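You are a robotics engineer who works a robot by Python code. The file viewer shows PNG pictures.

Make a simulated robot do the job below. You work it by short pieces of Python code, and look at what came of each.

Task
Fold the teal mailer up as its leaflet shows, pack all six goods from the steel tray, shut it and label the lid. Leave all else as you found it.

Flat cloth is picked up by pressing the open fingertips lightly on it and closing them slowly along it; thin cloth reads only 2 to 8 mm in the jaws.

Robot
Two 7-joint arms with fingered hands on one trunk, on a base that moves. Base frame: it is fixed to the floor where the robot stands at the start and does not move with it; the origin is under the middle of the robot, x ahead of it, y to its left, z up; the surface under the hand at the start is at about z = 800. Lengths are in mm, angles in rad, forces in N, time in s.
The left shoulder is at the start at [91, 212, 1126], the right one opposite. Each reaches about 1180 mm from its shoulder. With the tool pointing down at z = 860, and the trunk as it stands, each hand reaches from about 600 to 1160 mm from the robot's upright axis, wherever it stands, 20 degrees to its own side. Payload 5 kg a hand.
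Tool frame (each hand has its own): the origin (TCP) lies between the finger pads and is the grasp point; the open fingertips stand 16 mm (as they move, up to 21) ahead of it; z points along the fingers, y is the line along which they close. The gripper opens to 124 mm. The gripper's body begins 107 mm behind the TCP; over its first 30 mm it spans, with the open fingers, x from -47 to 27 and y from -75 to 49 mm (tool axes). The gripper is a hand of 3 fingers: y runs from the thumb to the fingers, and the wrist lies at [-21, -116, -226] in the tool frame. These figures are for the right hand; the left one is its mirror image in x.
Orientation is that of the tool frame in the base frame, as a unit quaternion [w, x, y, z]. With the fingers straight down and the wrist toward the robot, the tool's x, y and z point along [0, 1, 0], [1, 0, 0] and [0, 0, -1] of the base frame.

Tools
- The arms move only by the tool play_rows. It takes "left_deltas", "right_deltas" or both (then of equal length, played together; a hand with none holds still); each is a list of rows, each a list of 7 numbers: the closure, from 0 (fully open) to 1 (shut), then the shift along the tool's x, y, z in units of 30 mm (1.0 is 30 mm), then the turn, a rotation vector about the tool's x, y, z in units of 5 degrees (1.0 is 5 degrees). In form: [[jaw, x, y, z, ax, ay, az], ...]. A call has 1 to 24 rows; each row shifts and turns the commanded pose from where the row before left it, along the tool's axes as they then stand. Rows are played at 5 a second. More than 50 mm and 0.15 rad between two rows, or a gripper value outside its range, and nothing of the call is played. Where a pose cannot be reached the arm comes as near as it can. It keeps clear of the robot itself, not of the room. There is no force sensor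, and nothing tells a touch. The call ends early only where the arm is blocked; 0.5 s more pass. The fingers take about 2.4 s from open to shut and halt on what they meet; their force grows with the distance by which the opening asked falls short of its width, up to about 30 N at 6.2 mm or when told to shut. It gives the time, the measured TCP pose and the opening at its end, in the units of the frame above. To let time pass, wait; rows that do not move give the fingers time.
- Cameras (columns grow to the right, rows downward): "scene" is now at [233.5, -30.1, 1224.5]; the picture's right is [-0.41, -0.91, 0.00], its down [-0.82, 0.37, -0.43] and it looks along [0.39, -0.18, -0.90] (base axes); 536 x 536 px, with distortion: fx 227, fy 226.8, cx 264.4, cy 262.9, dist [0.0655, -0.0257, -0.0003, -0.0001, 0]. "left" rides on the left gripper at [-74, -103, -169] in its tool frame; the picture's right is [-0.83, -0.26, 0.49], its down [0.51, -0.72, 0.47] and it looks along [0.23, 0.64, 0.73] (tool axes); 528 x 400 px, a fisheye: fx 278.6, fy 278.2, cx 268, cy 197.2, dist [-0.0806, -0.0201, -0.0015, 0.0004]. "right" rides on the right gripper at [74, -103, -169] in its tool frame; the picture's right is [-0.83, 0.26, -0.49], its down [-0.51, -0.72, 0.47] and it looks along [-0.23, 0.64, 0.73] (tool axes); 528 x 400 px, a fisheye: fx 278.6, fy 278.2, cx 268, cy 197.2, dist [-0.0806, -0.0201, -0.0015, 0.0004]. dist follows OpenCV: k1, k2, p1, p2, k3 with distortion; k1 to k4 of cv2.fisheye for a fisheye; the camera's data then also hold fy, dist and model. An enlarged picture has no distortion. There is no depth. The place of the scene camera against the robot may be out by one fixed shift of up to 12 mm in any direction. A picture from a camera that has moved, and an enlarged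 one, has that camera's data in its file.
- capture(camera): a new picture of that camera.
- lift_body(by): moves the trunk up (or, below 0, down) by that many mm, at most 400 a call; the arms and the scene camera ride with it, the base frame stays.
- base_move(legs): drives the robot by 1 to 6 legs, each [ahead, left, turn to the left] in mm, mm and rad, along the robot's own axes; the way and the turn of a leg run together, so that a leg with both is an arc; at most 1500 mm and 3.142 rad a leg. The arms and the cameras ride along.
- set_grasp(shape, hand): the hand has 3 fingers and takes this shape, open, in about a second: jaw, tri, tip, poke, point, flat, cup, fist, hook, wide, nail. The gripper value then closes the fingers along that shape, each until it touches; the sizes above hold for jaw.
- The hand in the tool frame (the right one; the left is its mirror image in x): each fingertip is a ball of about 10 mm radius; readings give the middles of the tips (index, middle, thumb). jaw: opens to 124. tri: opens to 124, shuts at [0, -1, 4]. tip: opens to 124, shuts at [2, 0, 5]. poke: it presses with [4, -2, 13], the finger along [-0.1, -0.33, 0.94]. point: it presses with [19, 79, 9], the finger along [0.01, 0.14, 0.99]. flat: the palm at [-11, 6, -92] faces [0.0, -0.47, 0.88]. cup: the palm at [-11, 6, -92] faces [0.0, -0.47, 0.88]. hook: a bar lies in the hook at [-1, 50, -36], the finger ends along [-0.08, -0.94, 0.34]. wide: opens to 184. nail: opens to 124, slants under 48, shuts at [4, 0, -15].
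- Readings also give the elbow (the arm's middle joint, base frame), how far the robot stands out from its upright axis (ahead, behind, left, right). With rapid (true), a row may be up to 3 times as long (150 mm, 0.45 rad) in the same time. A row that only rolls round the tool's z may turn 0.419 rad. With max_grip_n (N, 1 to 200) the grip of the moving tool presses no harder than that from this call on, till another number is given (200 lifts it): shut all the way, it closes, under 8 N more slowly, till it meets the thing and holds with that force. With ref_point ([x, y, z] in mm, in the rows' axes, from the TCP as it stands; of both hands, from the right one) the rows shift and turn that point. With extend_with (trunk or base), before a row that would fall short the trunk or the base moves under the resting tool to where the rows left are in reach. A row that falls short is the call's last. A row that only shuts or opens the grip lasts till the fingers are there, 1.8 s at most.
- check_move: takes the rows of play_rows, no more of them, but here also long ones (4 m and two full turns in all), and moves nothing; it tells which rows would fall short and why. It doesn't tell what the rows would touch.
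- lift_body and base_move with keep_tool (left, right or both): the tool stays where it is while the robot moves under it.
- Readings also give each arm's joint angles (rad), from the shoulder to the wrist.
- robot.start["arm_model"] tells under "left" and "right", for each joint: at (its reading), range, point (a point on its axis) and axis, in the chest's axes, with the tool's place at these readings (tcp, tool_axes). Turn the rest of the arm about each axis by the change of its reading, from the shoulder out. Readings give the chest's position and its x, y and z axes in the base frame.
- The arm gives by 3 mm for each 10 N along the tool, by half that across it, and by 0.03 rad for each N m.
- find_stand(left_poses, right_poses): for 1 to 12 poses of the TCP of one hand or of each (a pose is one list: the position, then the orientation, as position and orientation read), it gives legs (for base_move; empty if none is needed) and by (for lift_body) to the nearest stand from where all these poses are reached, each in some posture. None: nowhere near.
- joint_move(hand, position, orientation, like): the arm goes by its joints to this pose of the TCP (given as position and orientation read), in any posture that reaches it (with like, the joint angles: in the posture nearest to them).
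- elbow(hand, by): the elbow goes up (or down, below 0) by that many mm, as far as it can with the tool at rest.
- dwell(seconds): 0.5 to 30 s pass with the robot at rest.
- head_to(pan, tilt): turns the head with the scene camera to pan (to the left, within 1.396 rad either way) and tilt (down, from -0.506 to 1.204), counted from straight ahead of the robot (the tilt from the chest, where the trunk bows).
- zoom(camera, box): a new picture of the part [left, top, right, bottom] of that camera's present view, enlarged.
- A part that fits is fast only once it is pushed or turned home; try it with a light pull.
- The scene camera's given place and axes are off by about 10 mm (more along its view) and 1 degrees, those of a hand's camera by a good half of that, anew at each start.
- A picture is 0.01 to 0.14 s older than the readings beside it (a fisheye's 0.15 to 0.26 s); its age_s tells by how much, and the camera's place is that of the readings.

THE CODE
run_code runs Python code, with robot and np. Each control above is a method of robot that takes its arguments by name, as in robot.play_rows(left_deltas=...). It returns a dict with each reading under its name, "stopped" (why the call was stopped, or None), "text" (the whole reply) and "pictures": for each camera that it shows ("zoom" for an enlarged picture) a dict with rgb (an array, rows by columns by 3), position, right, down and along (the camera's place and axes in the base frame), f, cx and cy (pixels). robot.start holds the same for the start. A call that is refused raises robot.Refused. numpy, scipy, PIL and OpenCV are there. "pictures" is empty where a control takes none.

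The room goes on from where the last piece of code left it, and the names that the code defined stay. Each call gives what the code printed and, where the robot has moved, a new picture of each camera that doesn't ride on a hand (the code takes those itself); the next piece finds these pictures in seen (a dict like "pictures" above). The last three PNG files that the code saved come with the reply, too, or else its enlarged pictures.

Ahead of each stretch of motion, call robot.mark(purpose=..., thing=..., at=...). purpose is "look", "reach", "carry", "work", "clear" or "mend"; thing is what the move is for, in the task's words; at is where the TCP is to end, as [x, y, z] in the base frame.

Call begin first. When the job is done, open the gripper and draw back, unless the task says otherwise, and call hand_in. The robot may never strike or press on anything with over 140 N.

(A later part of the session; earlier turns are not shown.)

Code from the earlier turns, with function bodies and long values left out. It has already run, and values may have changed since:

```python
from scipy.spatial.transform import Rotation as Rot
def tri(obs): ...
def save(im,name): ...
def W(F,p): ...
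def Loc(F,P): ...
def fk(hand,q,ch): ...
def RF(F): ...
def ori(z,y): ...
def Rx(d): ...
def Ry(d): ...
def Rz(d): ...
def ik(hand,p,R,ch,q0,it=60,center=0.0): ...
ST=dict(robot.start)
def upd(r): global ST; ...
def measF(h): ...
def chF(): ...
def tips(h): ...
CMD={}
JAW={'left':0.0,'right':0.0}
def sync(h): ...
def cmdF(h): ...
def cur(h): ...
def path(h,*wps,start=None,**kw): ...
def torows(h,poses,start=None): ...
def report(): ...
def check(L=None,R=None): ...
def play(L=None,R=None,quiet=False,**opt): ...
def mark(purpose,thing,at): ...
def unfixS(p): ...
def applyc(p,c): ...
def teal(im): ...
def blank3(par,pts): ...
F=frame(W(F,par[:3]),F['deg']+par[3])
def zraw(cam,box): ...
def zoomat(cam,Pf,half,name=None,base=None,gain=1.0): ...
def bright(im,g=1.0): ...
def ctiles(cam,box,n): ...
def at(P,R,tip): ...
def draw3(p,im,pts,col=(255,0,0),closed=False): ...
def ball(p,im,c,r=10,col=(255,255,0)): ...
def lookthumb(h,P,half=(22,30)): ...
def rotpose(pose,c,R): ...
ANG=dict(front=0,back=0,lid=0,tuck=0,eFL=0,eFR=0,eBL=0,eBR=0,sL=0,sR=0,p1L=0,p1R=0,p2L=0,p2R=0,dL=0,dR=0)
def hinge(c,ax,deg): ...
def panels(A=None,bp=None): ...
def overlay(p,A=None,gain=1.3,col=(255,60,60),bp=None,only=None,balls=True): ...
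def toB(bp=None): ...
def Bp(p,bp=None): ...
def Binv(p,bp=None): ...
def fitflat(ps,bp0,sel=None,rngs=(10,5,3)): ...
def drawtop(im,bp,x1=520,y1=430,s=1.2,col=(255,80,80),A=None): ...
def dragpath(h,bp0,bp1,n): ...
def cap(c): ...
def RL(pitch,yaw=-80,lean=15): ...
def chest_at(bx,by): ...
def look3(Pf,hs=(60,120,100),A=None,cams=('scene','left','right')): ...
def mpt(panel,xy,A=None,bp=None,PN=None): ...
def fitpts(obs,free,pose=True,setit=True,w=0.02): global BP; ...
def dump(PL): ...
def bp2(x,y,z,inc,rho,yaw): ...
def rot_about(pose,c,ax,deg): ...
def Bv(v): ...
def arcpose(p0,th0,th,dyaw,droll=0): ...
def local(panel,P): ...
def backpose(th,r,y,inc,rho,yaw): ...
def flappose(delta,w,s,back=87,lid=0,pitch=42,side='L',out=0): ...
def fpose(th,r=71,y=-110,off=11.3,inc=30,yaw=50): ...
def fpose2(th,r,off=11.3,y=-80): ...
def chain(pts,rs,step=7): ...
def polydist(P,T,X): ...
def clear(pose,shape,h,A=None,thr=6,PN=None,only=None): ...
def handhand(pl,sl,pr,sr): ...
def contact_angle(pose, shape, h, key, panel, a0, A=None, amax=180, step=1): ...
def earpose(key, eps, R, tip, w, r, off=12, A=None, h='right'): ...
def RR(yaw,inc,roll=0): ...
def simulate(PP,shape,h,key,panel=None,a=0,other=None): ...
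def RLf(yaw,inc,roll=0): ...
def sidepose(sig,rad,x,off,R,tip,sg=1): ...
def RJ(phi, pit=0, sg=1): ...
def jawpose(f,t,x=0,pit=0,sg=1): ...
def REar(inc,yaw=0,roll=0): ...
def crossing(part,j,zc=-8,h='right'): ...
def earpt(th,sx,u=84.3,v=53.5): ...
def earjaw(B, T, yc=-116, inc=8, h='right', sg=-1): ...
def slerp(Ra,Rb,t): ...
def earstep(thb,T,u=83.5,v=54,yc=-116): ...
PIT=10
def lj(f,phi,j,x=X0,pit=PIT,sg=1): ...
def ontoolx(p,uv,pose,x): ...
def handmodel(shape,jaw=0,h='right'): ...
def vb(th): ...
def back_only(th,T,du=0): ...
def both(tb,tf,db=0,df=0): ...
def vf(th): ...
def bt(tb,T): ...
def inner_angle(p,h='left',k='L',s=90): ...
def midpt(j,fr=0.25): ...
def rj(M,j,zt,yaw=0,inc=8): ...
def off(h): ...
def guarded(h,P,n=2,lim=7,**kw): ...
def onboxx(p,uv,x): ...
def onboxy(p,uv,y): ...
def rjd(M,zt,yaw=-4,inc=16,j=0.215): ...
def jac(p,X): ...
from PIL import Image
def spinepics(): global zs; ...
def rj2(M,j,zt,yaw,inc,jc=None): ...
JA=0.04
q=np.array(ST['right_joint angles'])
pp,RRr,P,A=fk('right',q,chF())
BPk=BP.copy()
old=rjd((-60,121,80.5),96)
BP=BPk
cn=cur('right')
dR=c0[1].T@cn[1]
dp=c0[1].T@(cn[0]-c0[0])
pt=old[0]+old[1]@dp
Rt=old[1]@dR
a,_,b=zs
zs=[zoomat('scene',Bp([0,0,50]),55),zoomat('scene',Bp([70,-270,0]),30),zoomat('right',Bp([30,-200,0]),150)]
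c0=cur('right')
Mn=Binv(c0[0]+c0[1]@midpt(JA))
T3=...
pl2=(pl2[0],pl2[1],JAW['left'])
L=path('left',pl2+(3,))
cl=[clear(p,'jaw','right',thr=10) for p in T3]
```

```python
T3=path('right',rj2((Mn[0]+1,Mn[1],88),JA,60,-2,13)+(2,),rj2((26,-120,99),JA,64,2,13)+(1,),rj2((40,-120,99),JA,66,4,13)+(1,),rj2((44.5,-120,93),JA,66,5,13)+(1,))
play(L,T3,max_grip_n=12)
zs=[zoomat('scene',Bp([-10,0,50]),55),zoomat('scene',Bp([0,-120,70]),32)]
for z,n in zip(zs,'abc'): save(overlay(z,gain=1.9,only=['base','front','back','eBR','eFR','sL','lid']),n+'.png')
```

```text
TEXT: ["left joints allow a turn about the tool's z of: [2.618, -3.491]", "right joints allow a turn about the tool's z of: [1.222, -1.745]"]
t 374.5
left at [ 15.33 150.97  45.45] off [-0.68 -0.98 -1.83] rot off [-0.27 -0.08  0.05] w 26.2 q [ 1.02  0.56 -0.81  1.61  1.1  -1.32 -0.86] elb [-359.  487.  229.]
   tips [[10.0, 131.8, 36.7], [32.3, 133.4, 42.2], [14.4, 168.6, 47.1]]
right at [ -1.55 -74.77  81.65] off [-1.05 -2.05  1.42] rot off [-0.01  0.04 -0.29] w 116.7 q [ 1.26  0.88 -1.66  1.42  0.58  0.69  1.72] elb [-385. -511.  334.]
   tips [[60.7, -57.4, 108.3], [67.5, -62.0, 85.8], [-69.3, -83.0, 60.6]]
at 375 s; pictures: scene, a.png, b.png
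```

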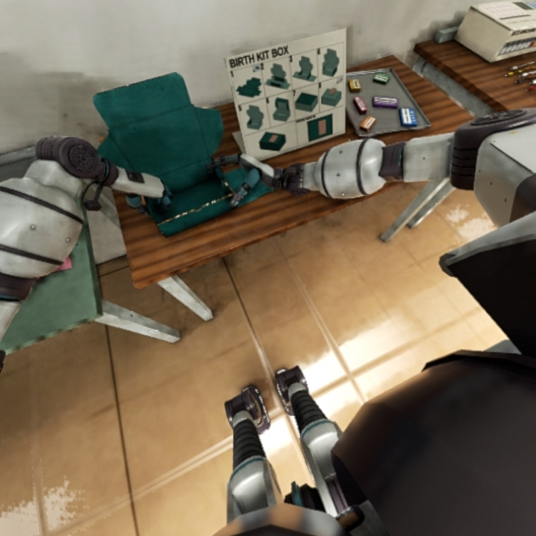

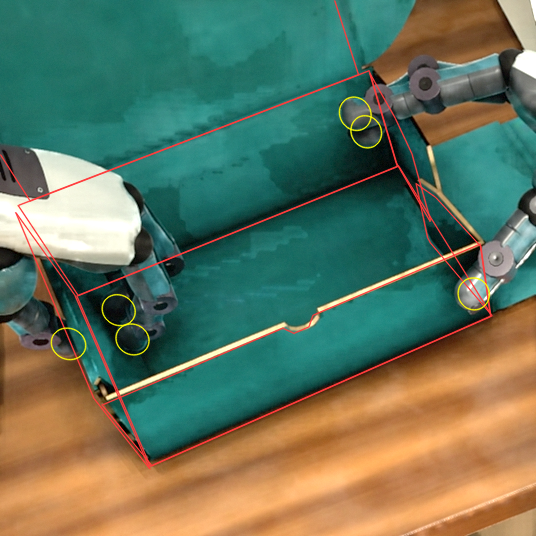

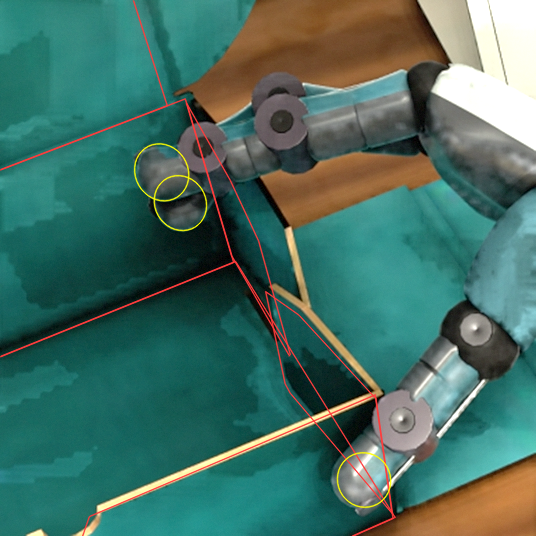

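```python
BP=BP+np.array([0.8,-0.8,0]); ANG.update(eBR=85)
V=[rj2((x,-120,z),JA,66,5,13) for x,z in ((44.5,86),(41.5,83.3),(38.5,81),(36,79))]
mark('mend','hold front and back walls upright',V[-1][0])
play(R=V,quiet=True,max_grip_n=12)
print(off('right').round(1),[Binv(t).round(1) for t in tips('right')])
z=zoomat('scene',Bp([-10,0,50]),55); save(overlay(z,gain=1.9,only=['base','front','back','eBR','eFR','sL','lid'],A={'back':89}),'a.png')
z=zoomat('scene',Bp([0,-120,70]),32); save(overlay(z,gain=1.9,only=['base','front','back','eBR','eFR','sL','lid'],A={'back':89}),'b.png')
```

```text
TEXT: ["right joints allow a turn about the tool's z of: [1.047, -1.92]"]
[-0.9 -1.1  3.4] [array([ 18.2, -92.5,  98.6]), array([ 23.9, -98.4,  77.4]), array([-116.7, -108.4,   61.8])]
at 376 s; pictures: scene, a.png, b.png
```

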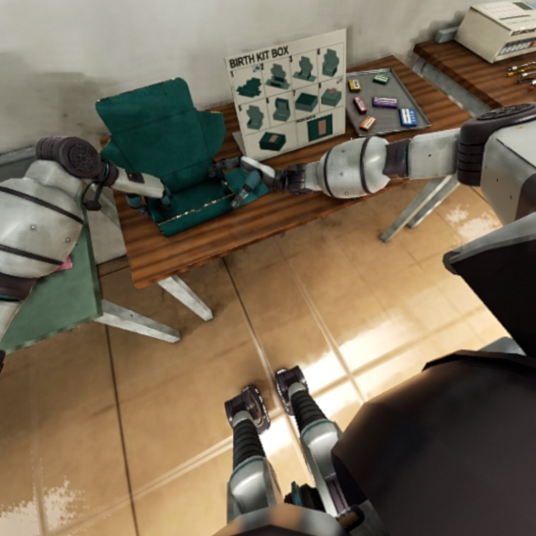

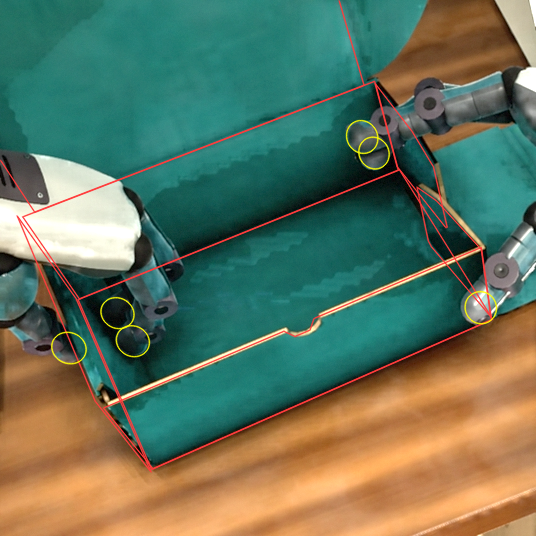

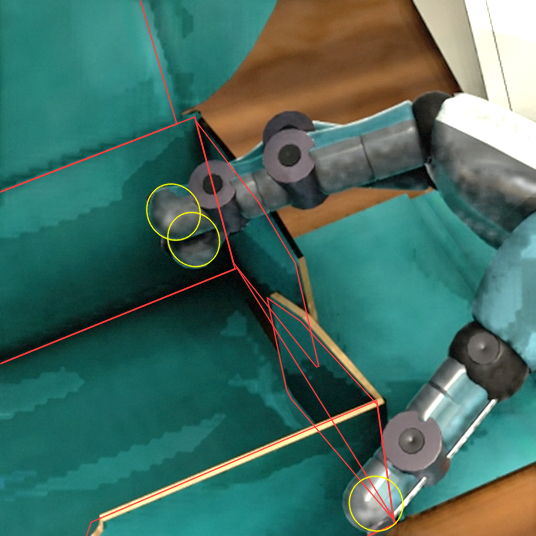

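```python
JF=0.215; N=6; C=[]
for i in range(1,N+2):
    f=min(1,max(0,i-0.7)/N); p=rj((36-0.5*f,-120,79-0.7*f),JA+(JF-JA)*f,66,5,13); C.append((p[0],p[1],JA+(JF-JA)*min(i,N)/N))
play(R=C+[C[-1]],quiet=True,max_grip_n=12)
print(ST['right_fingertips'],[Binv(t).round(1) for t in tips('right')],off('right').round(1))
ANG.update(front=90,back=88.5)
zs=[zoomat('scene',Bp([-10,0,50]),55),zoomat('left',Bp([-60,122,60]),70)]
for z,n in zip(zs,'abc'): save(overlay(z,gain=1.9,only=['base','front','back','eBR','eFR','sL','lid']),n+'.png')
```

```text
TEXT: ["right joints allow a turn about the tool's z of: [1.047, -1.745]"]
[[7.9, 51.1, 9.6], [-13.7, 61.9, 4.8], [0.2, -50.6, 5.6]] [array([  6.8, -90.5,  92.4]), array([ 22.3, -98.8,  75.2]), array([ -90.4, -104.5,   64.5])] [-1.2 -0.5  2.5]
at 378 s; pictures: scene, a.png, b.png
```

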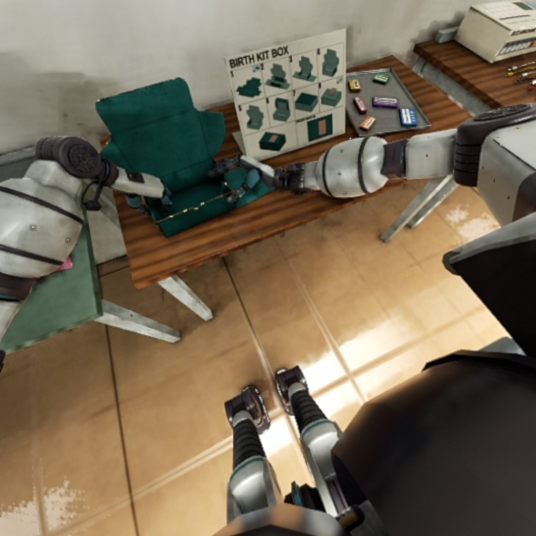

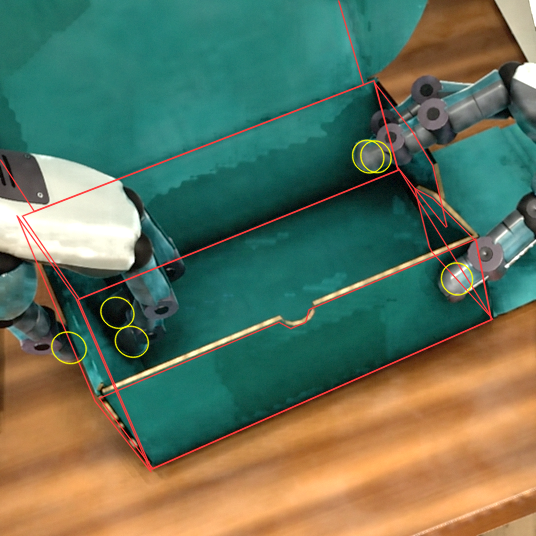

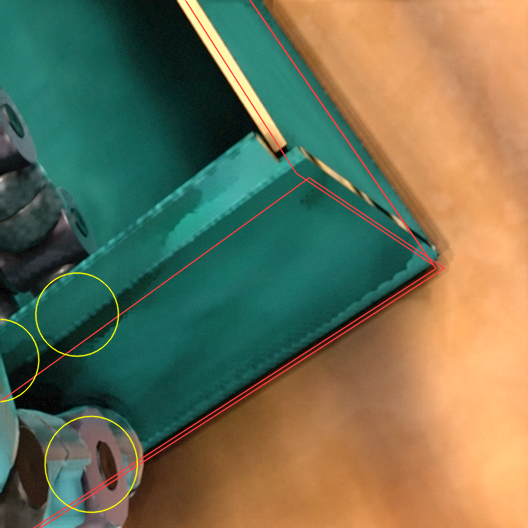

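```python
spinepics()
import shutil; shutil.copy('a.png','a0.png')
B6=[jawpose(f,t,-1,PIT) for f,t in (((105,36.5),(138.3,43)),((109.5,35.5),(138,41)))]
B6+=[(B6[-1][0],B6[-1][1],1.0)]*3
mark('work','press left inner wall against the ears',B6[-1][0])
play(B6,quiet=True,max_grip_n=10)
print(ST['left_width'],[Binv(t).round(1) for t in tips('left')],off('left').round(1))
spinepics()
im=np.hstack([np.array(Image.open('a0.png')),np.array(Image.open('a.png'))]); save(im,'a.png')
```

```text
TEXT: ["left joints allow a turn about the tool's z of: [2.618, -3.491]"]
15.9 [array([ -9.3, 107.7,  35.6]), array([ 13.8, 106.2,  40.4]), array([ -2.6, 135.4,  45.3])] [-0.3 -0.  -0.2]
at 381 s; pictures: scene, b.png, c.png, a.png
```

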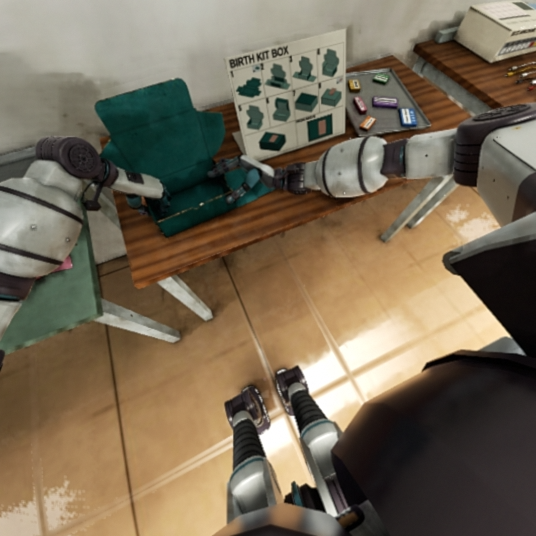

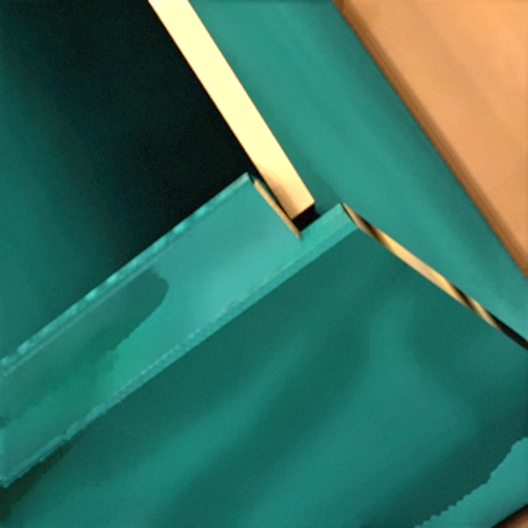

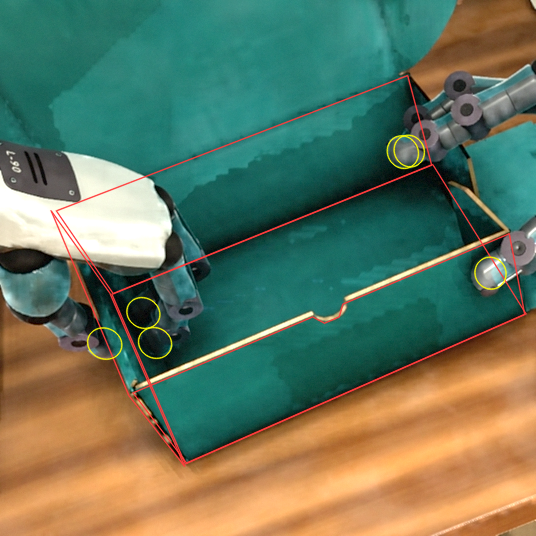

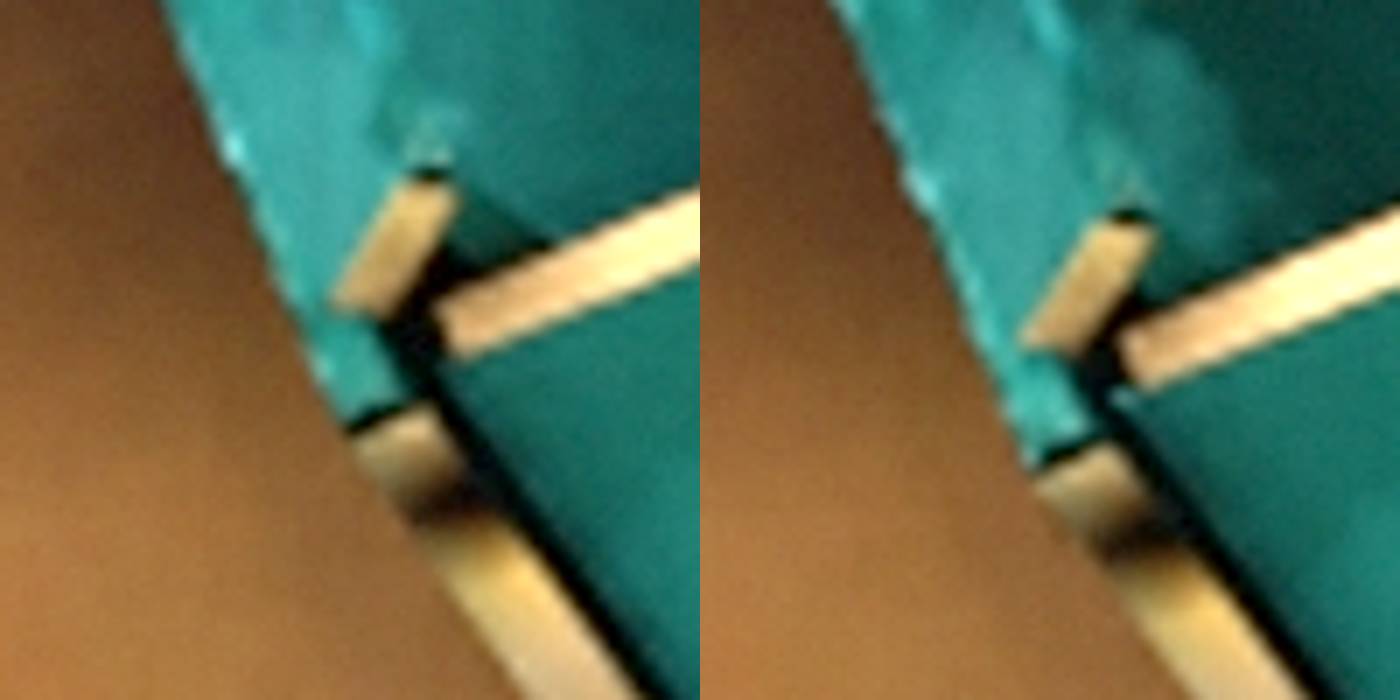

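```python
zs=[zoomat('right',Bp([40,118,5]),20),zoomat('scene',Bp([0,112,5]),18),zoomat('right',Bp([10,118,35]),45)]
for z,n in zip(zs,'abc'): save(overlay(z,gain=2.8,only=['slot1L','slot-1L'],balls=False),n+'.png')
```

```text
at 381 s; pictures: a.png, b.png, c.png
```

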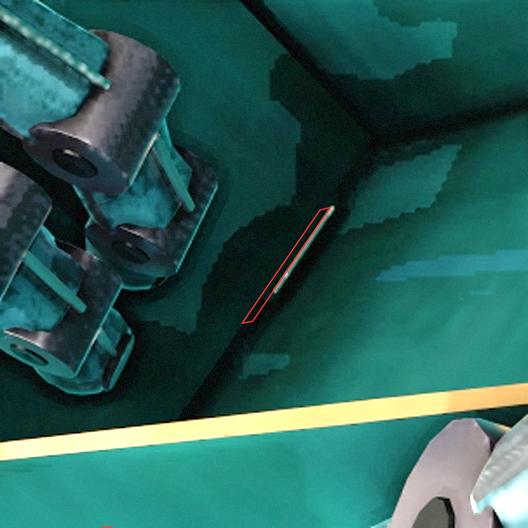

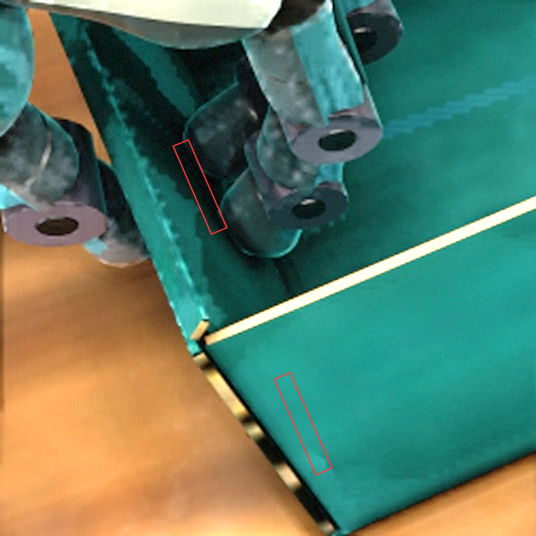

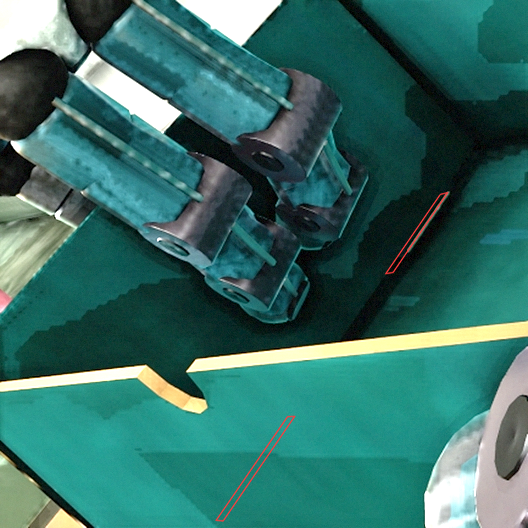

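```python
pl=measF('left')[:2]+(0.93,)
def tippress(P,yaw=-10,inc=22,roll=0,j=0.215):
    a=np.radians(inc); R=Rz(BP[2]+yaw)@Ry(roll)@ori([0,np.cos(a),-np.sin(a)],[1,0,0])
    tip=np.array([-15.3,58.5-1,5+1.5]); return (Bp(P)-R@tip,R,j)
c0=cur('right')
T4=path('right',(c0[0]+Bv([-2,0,26]),c0[1],c0[2],1),tippress((-30,-30,112),-2,17),tippress((-64,40,108),-8,20),tippress((-64,112,104)),tippress((-64,122,99))+(1,))
AA={'p1L':55,'p2L':117}
H=[handhand(pl,'jaw',p,'jaw') for p in T4+[tippress((-64,122,91))]]
for p,h in zip(T4+[tippress((-64,122,91))],H): print(Binv(p[0]).round(0),clear(p,'jaw','right',AA,thr=8),round(h))
check(R=T4)
q=np.array(ST['right_joint angles']); ch=chF()
for p in T4: q,e,m,P=ik('right',p[0],p[1],ch,q)
print(q.round(2),e,m,P[3],P[5])
```

```text
[ -42. -105.  100.] {'th-front': 6.8} 132
[-57. -80. 109.] {} 107
[-72. -55. 119.] {} 84
[-88. -30. 129.] {} 64
[-104.    9.  127.] {} 37
[-121.   47.  125.] {} 17
[-121.   84.  123.] {} 5
[-121.  122.  121.] {} 2
[-121.  132.  116.] {'mid-p1L': 0.9, 'mid-inL': 2.3} 3
[-121.  132.  108.] {'mid-eFL': 3.9, 'mid-sL': 1.2, 'mid-p1L': -5.7, 'mid-inL': -5.6} 6
every row is in reach
right fingertips at the last pose, as now bent (base frame): [[563.0, 110.0, 922.0], [570.0, 94.0, 904.0], [467.0, 142.0, 916.0]]
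[ 0.53  0.5  -0.76  2.01  0.38 -0.53  1.49] 0.00035388975061268944 0.5078328735666138 [-532.82 -374.72  114.15] [-238.08  -50.53  180.3 ]
at 381 s; pictures: scene
```

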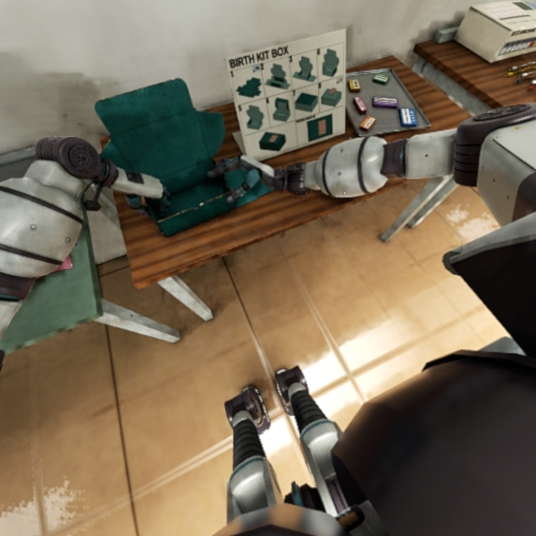

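```python
for yaw in (-15,-22,-28):
  for roll in (0,-10):
    for inc in (18,28):
      g=tippress((-66,122,97),yaw,inc,roll); g2=tippress((-66,122,89),yaw,inc,roll)
      q1,e,m,P=ik('right',g[0],g[1],ch,q,center=0.1)
      print(yaw,roll,inc,round(handhand(pl,'jaw',g,'jaw'),1),round(handhand(pl,'jaw',g2,'jaw'),1),clear(g2,'jaw','right',AA,thr=6),round(m,2),P[3].round(0))
```

```text
-15 0 18 11.3 12.9 {'mid-eFL': 1.7, 'mid-sL': -0.3, 'mid-p1L': -7.0, 'mid-inL': -7.7} 0.51 [-582. -329.   83.]
-15 0 28 7.9 10.7 {'mid-eFL': 2.0, 'mid-sL': -0.1, 'mid-p1L': -6.8, 'mid-inL': -7.4} 0.46 [-558. -327.   87.]
-15 -10 18 13.1 15.2 {'mid-eFL': 1.8, 'mid-sL': -0.3, 'mid-p1L': -6.9, 'mid-inL': -7.7} 0.55 [-597. -327.   80.]
-15 -10 28 11.7 13.7 {'mid-eFL': 2.1, 'mid-sL': -0.1, 'mid-p1L': -6.7, 'mid-inL': -7.4} 0.48 [-584. -321.   80.]
-22 0 18 17.0 18.4 {'mid-eFL': 1.7, 'mid-sL': -0.3, 'mid-p1L': -7.0, 'mid-inL': -7.7} 0.48 [-621. -275.   62.]
-22 0 28 13.6 16.1 {'mid-eFL': 2.0, 'mid-sL': -0.1, 'mid-p1L': -6.8, 'mid-inL': -7.4} 0.44 [-589. -279.   67.]
-22 -10 18 18.3 20.4 {'mid-eFL': 1.8, 'mid-sL': -0.3, 'mid-p1L': -6.9, 'mid-inL': -7.7} 0.53 [-639. -269.   60.]
-22 -10 28 16.4 19.1 {'mid-eFL': 2.0, 'mid-sL': -0.1, 'mid-p1L': -6.8, 'mid-inL': -7.4} 0.47 [-617. -270.   62.]
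-28 0 18 20.5 22.4 {'mid-eFL': 1.7, 'mid-sL': -0.3, 'mid-p1L': -7.0, 'mid-inL': -7.7} 0.48 [-648. -229.   53.]
-28 0 28 18.0 20.7 {'mid-eFL': 2.0, 'mid-sL': -0.1, 'mid-p1L': -6.8, 'mid-inL': -7.4} 0.44 [-611. -240.   57.]
-28 -10 18 22.3 24.1 {'mid-eFL': 1.8, 'mid-sL': -0.3, 'mid-p1L': -6.9, 'mid-inL': -7.7} 0.52 [-669. -219.   52.]
-28 -10 28 19.8 23.3 {'mid-eFL': 2.0, 'mid-sL': -0.1, 'mid-p1L': -6.8, 'mid-inL': -7.4} 0.47 [-639. -230.   53.]
at 381 s; pictures: none, as the robot has not moved
```

```python
TP=lambda P,yaw=-20,inc=24: tippress(P,yaw,inc,0)
T4=path('right',(c0[0]+Bv([-2,0,26]),c0[1],c0[2],1),TP((-32,-35,112),-5,17),TP((-67,35,108),-15,22),TP((-66,110,104)),TP((-65,122,99))+(1,))
H=[handhand(pl,'jaw',p,'jaw') for p in T4]; print(np.round(H),[clear(p,'jaw','right',AA,thr=5) for p in T4])
if min(H)>8 and 'every' in check(R=T4):
    mark('reach','top of the left side wall',T4[-1][0])
    play(R=T4,max_grip_n=20)
    print([Binv(t).round(1) for t in tips('right')],[Binv(t).round(1) for t in tips('left')])
    zs=[zoomat('scene',Bp([0,0,50]),55),zoomat('left',Bp([-60,122,85]),50),zoomat('scene',Bp([-66,122,85]),14)]
    for z,n in zip(zs,'abc'): save(overlay(z,gain=2,only=['base','front','back','p1L'],A=AA),n+'.png')
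```

```text
[132. 109.  88.  69.  51.  33.  21.  10.  10.  12.] [{}, {}, {}, {}, {}, {}, {}, {}, {}, {'mid-p1L': 0.9, 'mid-inL': 2.4}]
every row is in reach
right fingertips at the last pose, as now bent (base frame): [[565.0, 111.0, 922.0], [568.0, 94.0, 904.0], [476.0, 159.0, 916.0]]
TEXT: ["right joints allow a turn about the tool's z of: [2.094, -5.585]"]
t 383.4
left at [ 18.25 154.86  44.15] off [ 1.77 -0.24 -0.87] rot off [0.02 0.11 0.24] w 14.9 q [ 1.02  0.56 -0.81  1.6   1.1  -1.33 -0.86] elb [-358.  486.  228.]
   tips [[11.7, 139.4, 35.4], [36.0, 141.5, 40.3], [16.4, 167.2, 44.6]]
right at [-101.22  163.07  116.25] off [ 0.2  -2.04  0.63] rot off [ 0.05 -0.09 -0.2 ] w 98.2 q [ 0.38  0.32 -0.64  2.06  0.11 -0.69  1.52] elb [-594. -297.   71.]
   tips [[-44.3, 155.5, 122.1], [-44.5, 145.6, 100.5], [-158.4, 182.6, 114.3]]
[array([-62.7, 127.8, 122.1]), array([-63.8, 117.9, 100.5]), array([-174.3,  163.9,  114.3])] [array([ -8.3, 107.2,  35.4]), array([ 16.1, 107.3,  40.3]), array([ -1.3, 134.5,  44.6])]
at 383 s; pictures: scene, a.png, b.png, c.png
```

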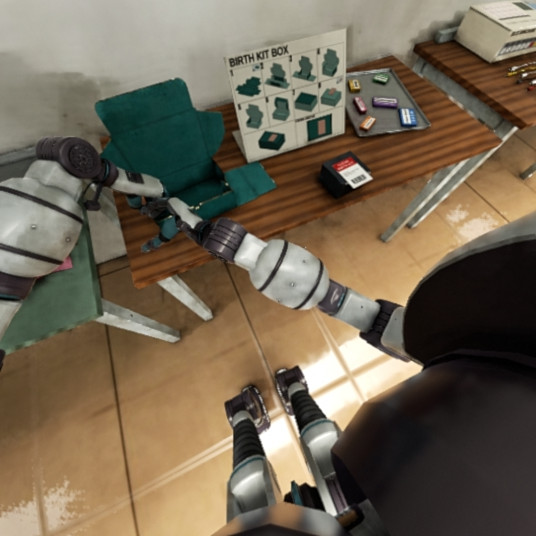

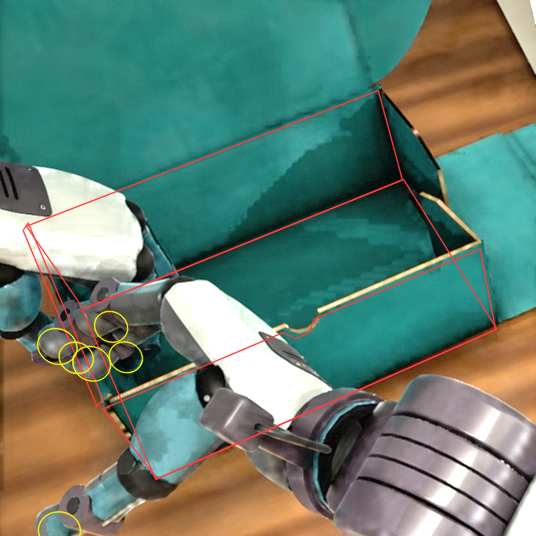

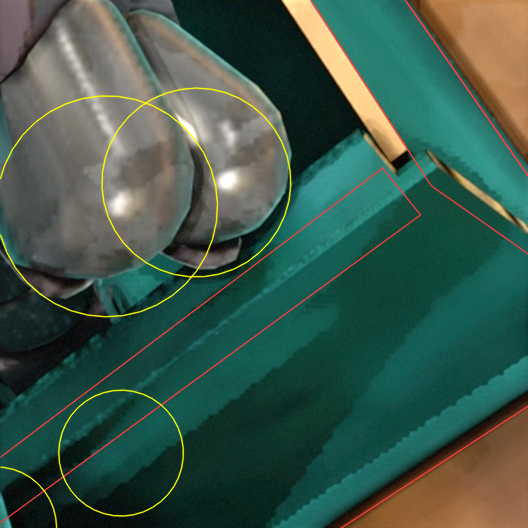

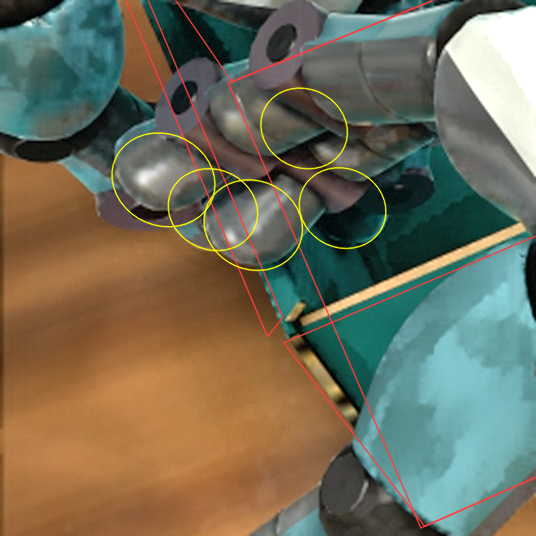

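```python
_,l,s=zs
for n,u,v in (('ball',(212,170),(247,226)),('inner hinge',(366,134),(302,304)),('outer hinge',(399,174),(289,320))):
    X,r=tri([(l,u),(s,v)]); print(n,Binv(Loc(F,X)).round(1),r.round(1))
```

```text
ball [-66.4 119.  103. ] [0.6 0.6]
inner hinge [-78.6 117.4  87. ] [0.7 0.7]
outer hinge [-78.6 122.   83.7] [0.8 0.8]
at 383 s; pictures: none, as the robot has not moved
```

```python
mark('work','press top of the left wall down, tabs into slots',TP((-65,122,83))[0])
first=True
for zz_ in ((94,90,87),(84,84)):
    P=[TP((-65,122,z)) for z in zz_]
    play([cur('left')]*len(P),P,quiet=True,max_grip_n=7)
    pm,Rm_=measF('right')[:2]
    print(zz_[-1],off('right').round(1),np.degrees(Rot.from_matrix(Rm_@cur('right')[1].T).as_rotvec()).round(2),Binv(tips('right')[1]).round(1),ST['left_width'],[Binv(t).round(1) for t in tips('left')])
    if off('right')[2]>9: break
spinepics()
```

```text
TEXT: ["left joints allow a turn about the tool's z of: [2.618, -1.745]", "right joints allow a turn about the tool's z of: [2.269, -5.411]"]
87 [-1.8 -0.3  2.7] [-0.13 -0.72 -0.13] [-65.6 121.   92. ] 12.2 [array([ -9. , 106.2,  35.1]), array([ 16.3, 107.3,  38.9]), array([ -1.6, 134.3,  43.3])]
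TEXT: ["left joints allow a turn about the tool's z of: [2.618, -1.745]", "right joints allow a turn about the tool's z of: [2.269, -5.411]"]
84 [-1.1  0.1  5.8] [-0.23 -1.41 -0.09] [-64.3 121.   93.1] 12.1 [array([-10.4, 105.8,  34.3]), array([ 15. , 106.9,  38.1]), array([ -3. , 133.9,  42.5])]
at 385 s; pictures: scene, a.png, b.png, c.png
```

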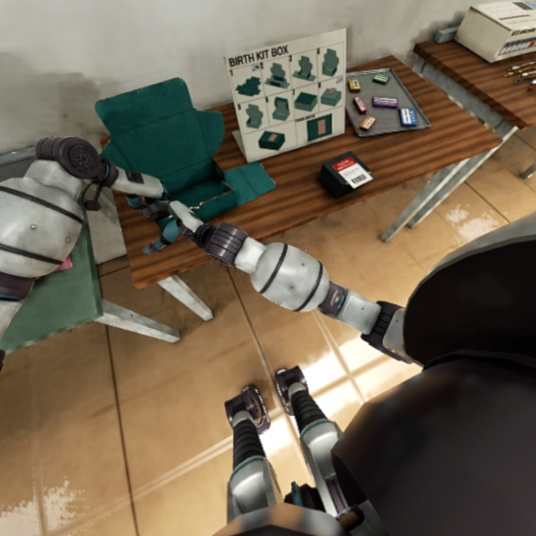

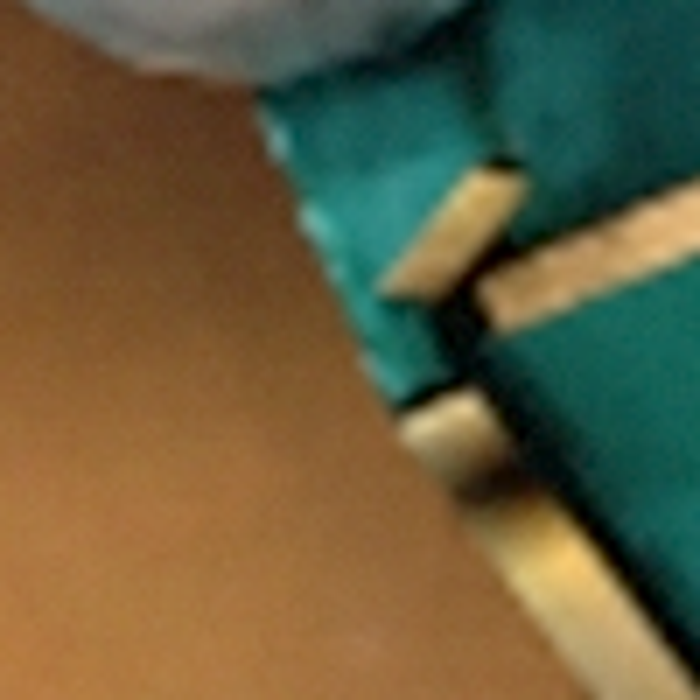

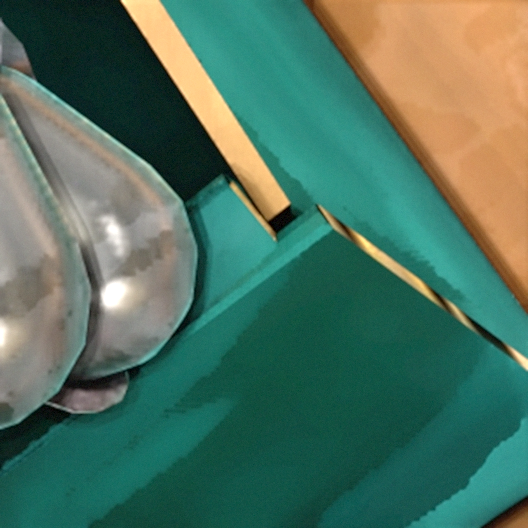

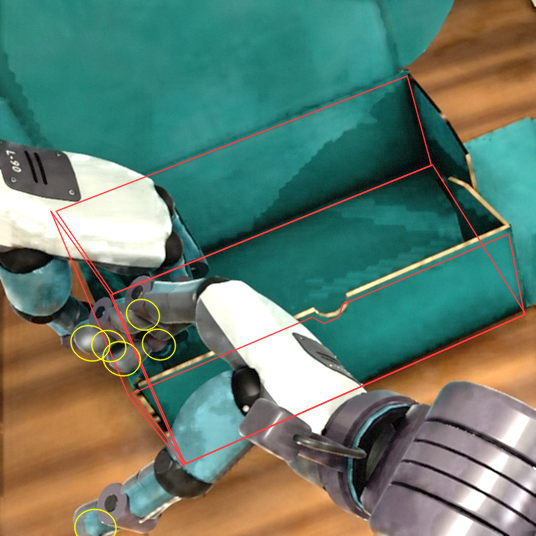

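```python
for zz_ in ((82,82),(80,80)):
    P=[TP((-65,122,z)) for z in zz_]
    play(R=P,quiet=True)
    pm,Rm_=measF('right')[:2]
    print(zz_[-1],off('right').round(1),np.degrees(Rot.from_matrix(Rm_@cur('right')[1].T).as_rotvec()).round(2),Binv(tips('right')[1]).round(1),ST['left_width'],[Binv(t).round(1) for t in tips('left')])
    if off('right')[2]>9.5: break
spinepics()
z=zoomat('scene',Bp([0,112,5]),18); save(overlay(z,gain=2.8,only=['slot1L','slot-1L'],balls=False),'c.png')
```

```text
TEXT: ["right joints allow a turn about the tool's z of: [2.269, -5.411]"]
82 [-1.2  0.   7.8] [ 0.02 -1.84  0.12] [-64.6 120.6  92.3] 11.8 [array([ -9.9, 107.6,  34. ]), array([ 13.5, 106.5,  39.5]), array([ -3.2, 134.1,  42.5])]
TEXT: ["right joints allow a turn about the tool's z of: [2.269, -5.411]"]
80 [-0.7 -1.4  9.1] [-0.23 -2.22 -0.04] [-65.6 119.   92.3] 11.8 [array([-10.7, 108.2,  35.2]), array([ 14. , 108.3,  40.2]), array([ -1.3, 135.4,  44.8])]
at 387 s; pictures: scene, a.png, b.png, c.png
```

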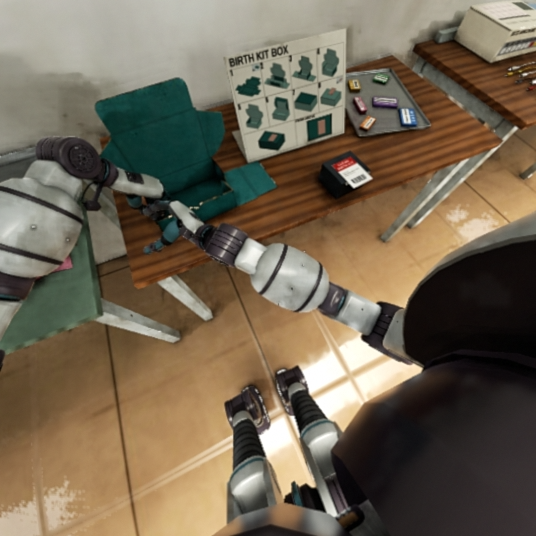

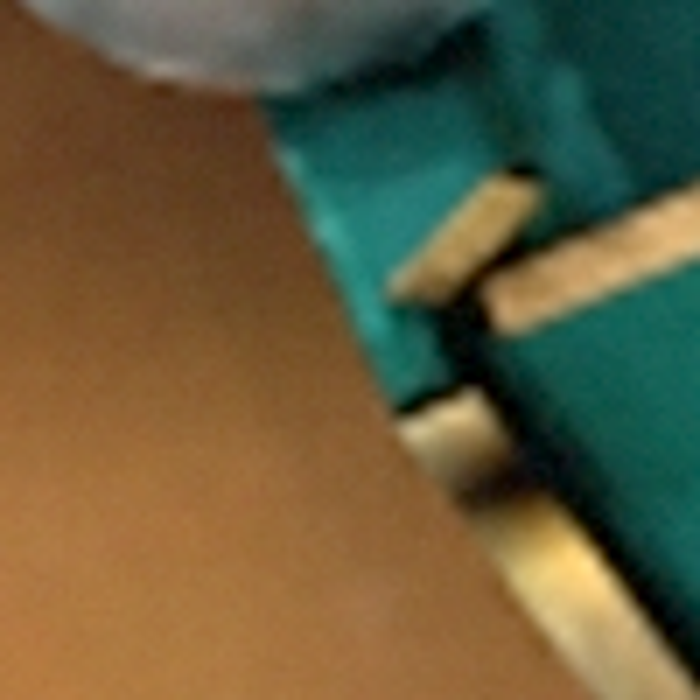

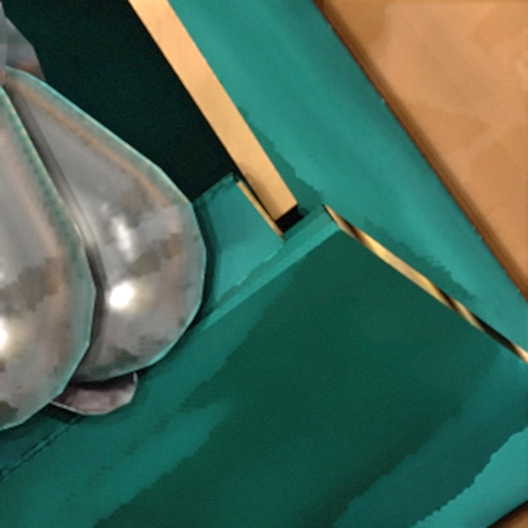

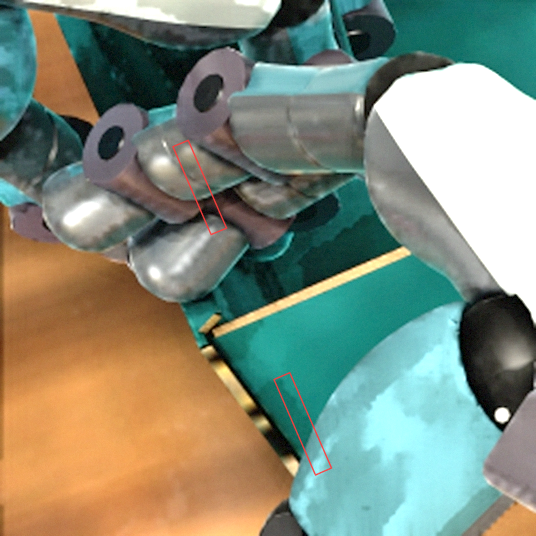

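```python
play([cur('left')]*3,quiet=True,max_grip_n=20)
for i in range(2):
    upd(robot.dwell(seconds=1.5))
    print(off('right').round(1),Binv(tips('right')[1]).round(1),ST['left_width'],[Binv(t).round(1) for t in tips('left')])
spinepics()
z=zoomat('scene',Bp([45,112,5]),14); save(overlay(z,gain=2.8,only=['slot1L','slot-1L'],balls=False),'c.png')
print([l for l in ST['text'].split('\n')][-3:])
```

```text
TEXT: ["left joints allow a turn about the tool's z of: [2.618, -1.92]"]
[-0.8 -1.1  9.6] [-65.2 119.   92. ] 9.1 [array([-10.1, 109.8,  36.7]), array([ 13.5, 108.4,  40.8]), array([ -2.1, 133.6,  45.6])]
[-0.7 -1.1  9.6] [-65.1 119.   92. ] 9.1 [array([-10. , 109.8,  36.7]), array([ 13.6, 108.4,  40.8]), array([ -2.2, 133.1,  44.4])]
['chest position: [-66.5, 175.0, 1335.9]', 'chest axes: [[0.9163, -0.2715, -0.2946], [0.2841, 0.9588, 0.0], [0.2824, -0.0837, 0.9556]]', 'head pan, tilt: [-0.426, 1.127]']
at 391 s; pictures: scene, a.png, b.png, c.png
```

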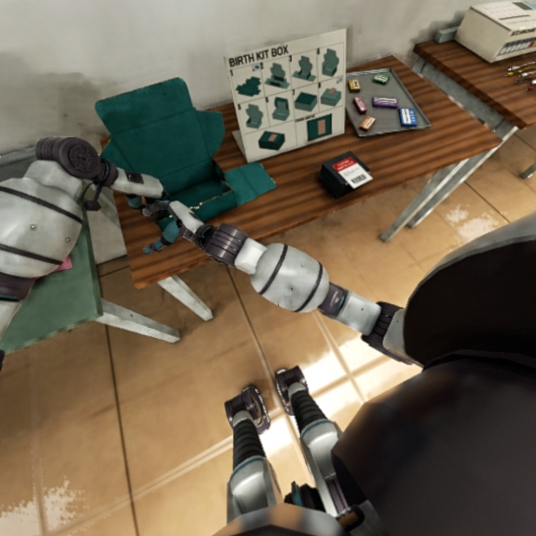

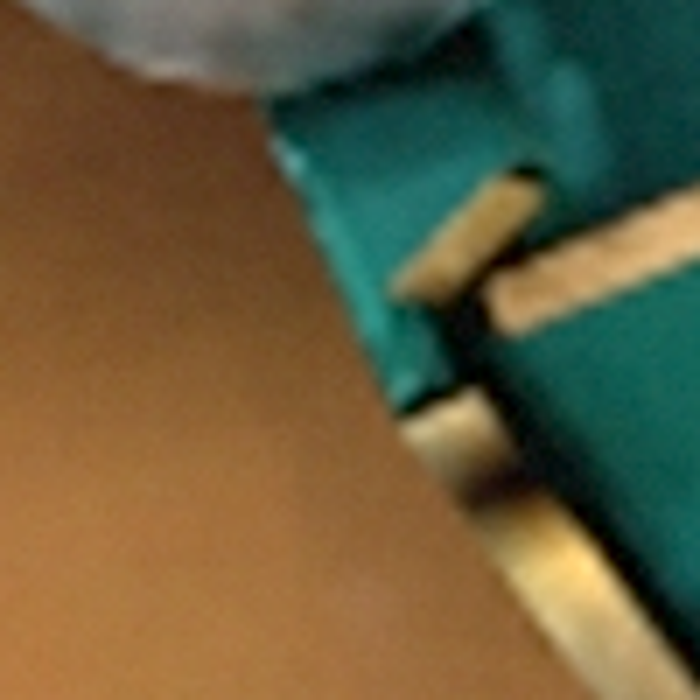

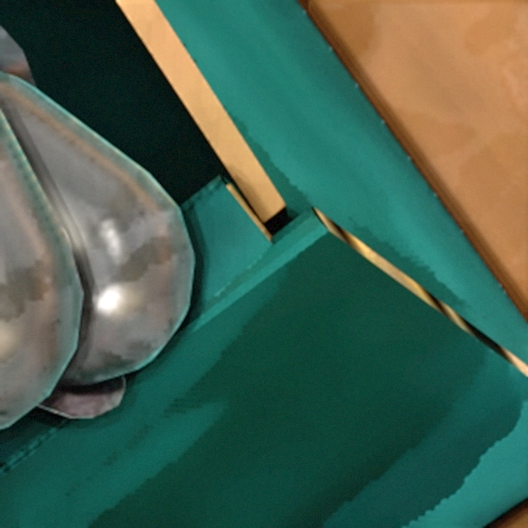

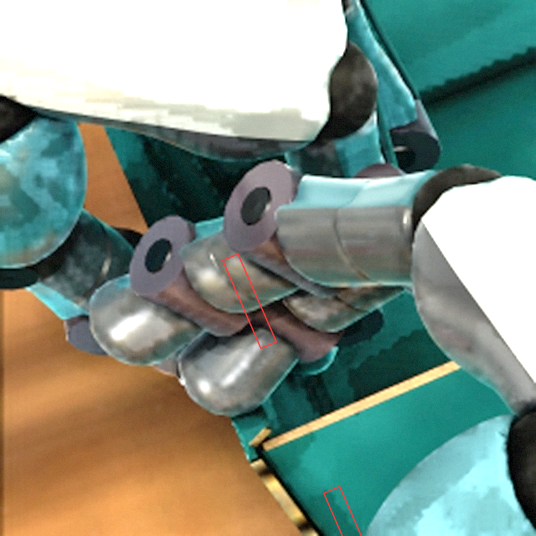

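```python
P=[TP((-65,122,85)),TP((-65,121,88.5)),TP((-65,118.5,88.5)),TP((-65,118.5,88.5))]
play([cur('left')]*4,P,quiet=True,max_grip_n=30)
print(off('right').round(1),Binv(tips('right')[1]).round(1),ST['left_width'],[Binv(t).round(1) for t in tips('left')])
for zz_ in ((84,81),(78.5,78.5)):
    play(R=[TP((-65,118.5,z)) for z in zz_],quiet=True)
    print(zz_[-1],off('right').round(1),Binv(tips('right')[1]).round(1),ST['left_width'],[Binv(t).round(1) for t in tips('left')])
    if off('right')[2]>10.5: break
spinepics()
```

```text
TEXT: ["left joints allow a turn about the tool's z of: [2.618, -1.745]", "right joints allow a turn about the tool's z of: [2.269, -5.585]"]
[-0.4  0.7  3.3] [-63.1 116.4  91.6] 8.0 [array([ -9.7, 110. ,  37.1]), array([ 14.2, 110.2,  41.1]), array([ -2.4, 134. ,  44.5])]
TEXT: ["right joints allow a turn about the tool's z of: [2.269, -5.411]"]
81 [-1.3 -1.   7.1] [-64.6 116.3  92.2] 7.9 [array([ -9.8, 110.1,  37.1]), array([ 14.1, 110.3,  41.1]), array([ -2.6, 134. ,  44.5])]
TEXT: ["right joints allow a turn about the tool's z of: [2.269, -5.411]"]
78.5 [-1.  -0.7  9.2] [-65.6 116.2  92.4] 7.9 [array([ -9.8, 110.1,  37.1]), array([ 14.1, 110.3,  41.1]), array([ -2.6, 134. ,  44.5])]
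at 394 s; pictures: scene, a.png, b.png, c.png
```

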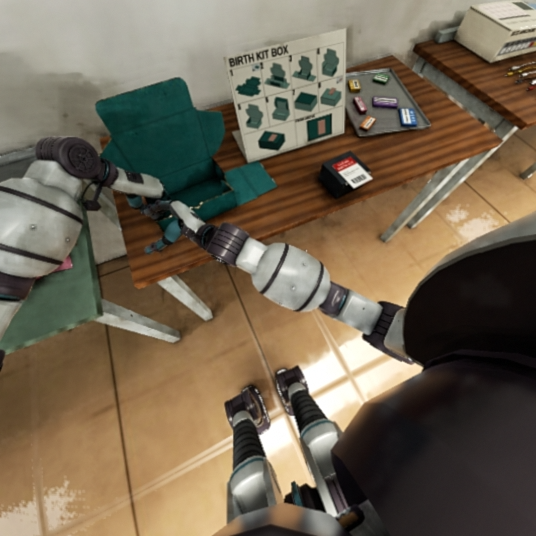

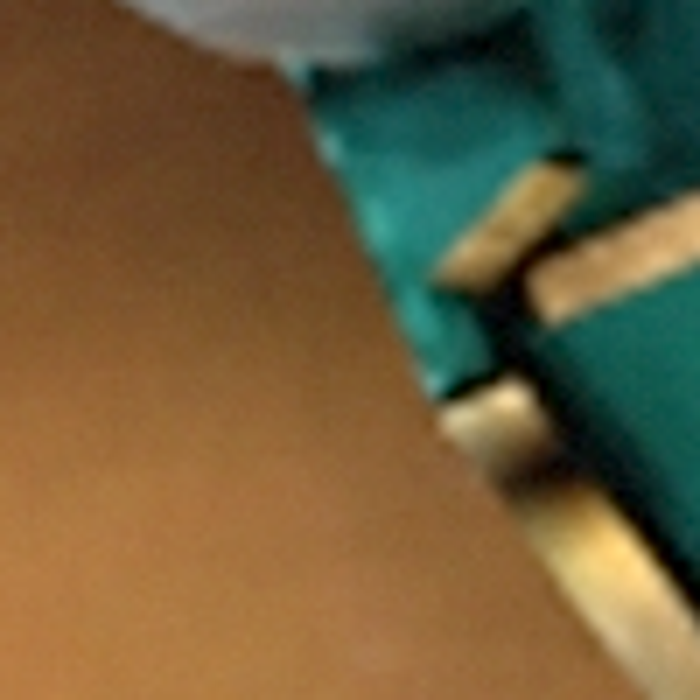

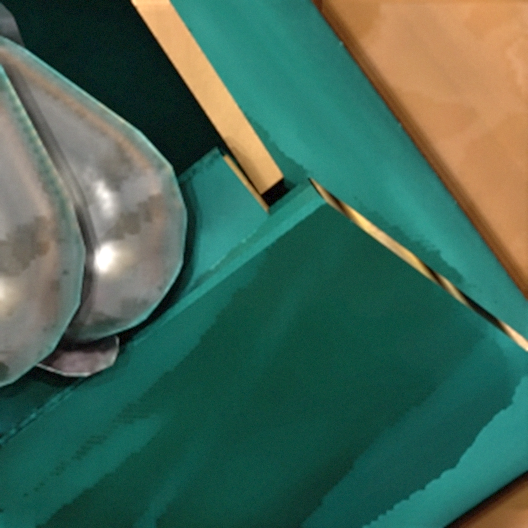

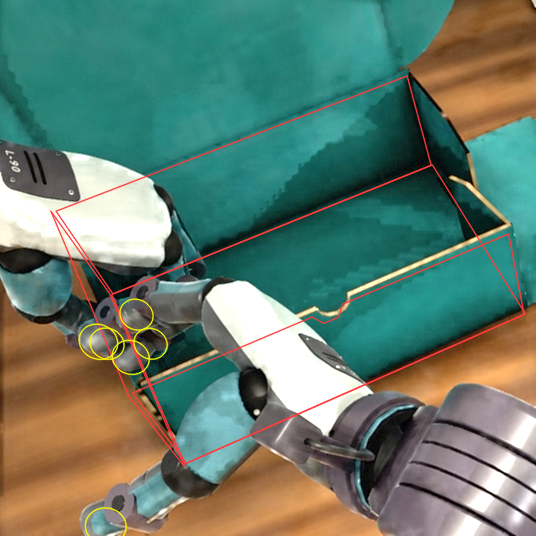

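```python
import shutil; shutil.copy('a.png','a0.png')
play([cur('left')]*4,quiet=True,max_grip_n=7)
upd(robot.dwell(seconds=1.0))
print(off('right').round(1),Binv(tips('right')[1]).round(1),ST['left_width'],[Binv(t).round(1) for t in tips('left')])
spinepics()
im=np.hstack([np.array(Image.open('a0.png')),np.array(Image.open('a.png'))]); save(im,'a.png')
z=zoomat('scene',Bp([60,112,0]),10); save(overlay(z,gain=3.2,only=['slot1L','slot-1L'],balls=False),'c.png')
```

```text
TEXT: ["left joints allow a turn about the tool's z of: [2.618, -1.92]"]
[-1.  -0.6 10.1] [-65.1 117.1  91.3] 10.3 [array([-10.9, 108.9,  35. ]), array([ 14.3, 108.9,  41.2]), array([ -2.6, 135.2,  44.2])]
at 396 s; pictures: scene, b.png, a.png, c.png
```

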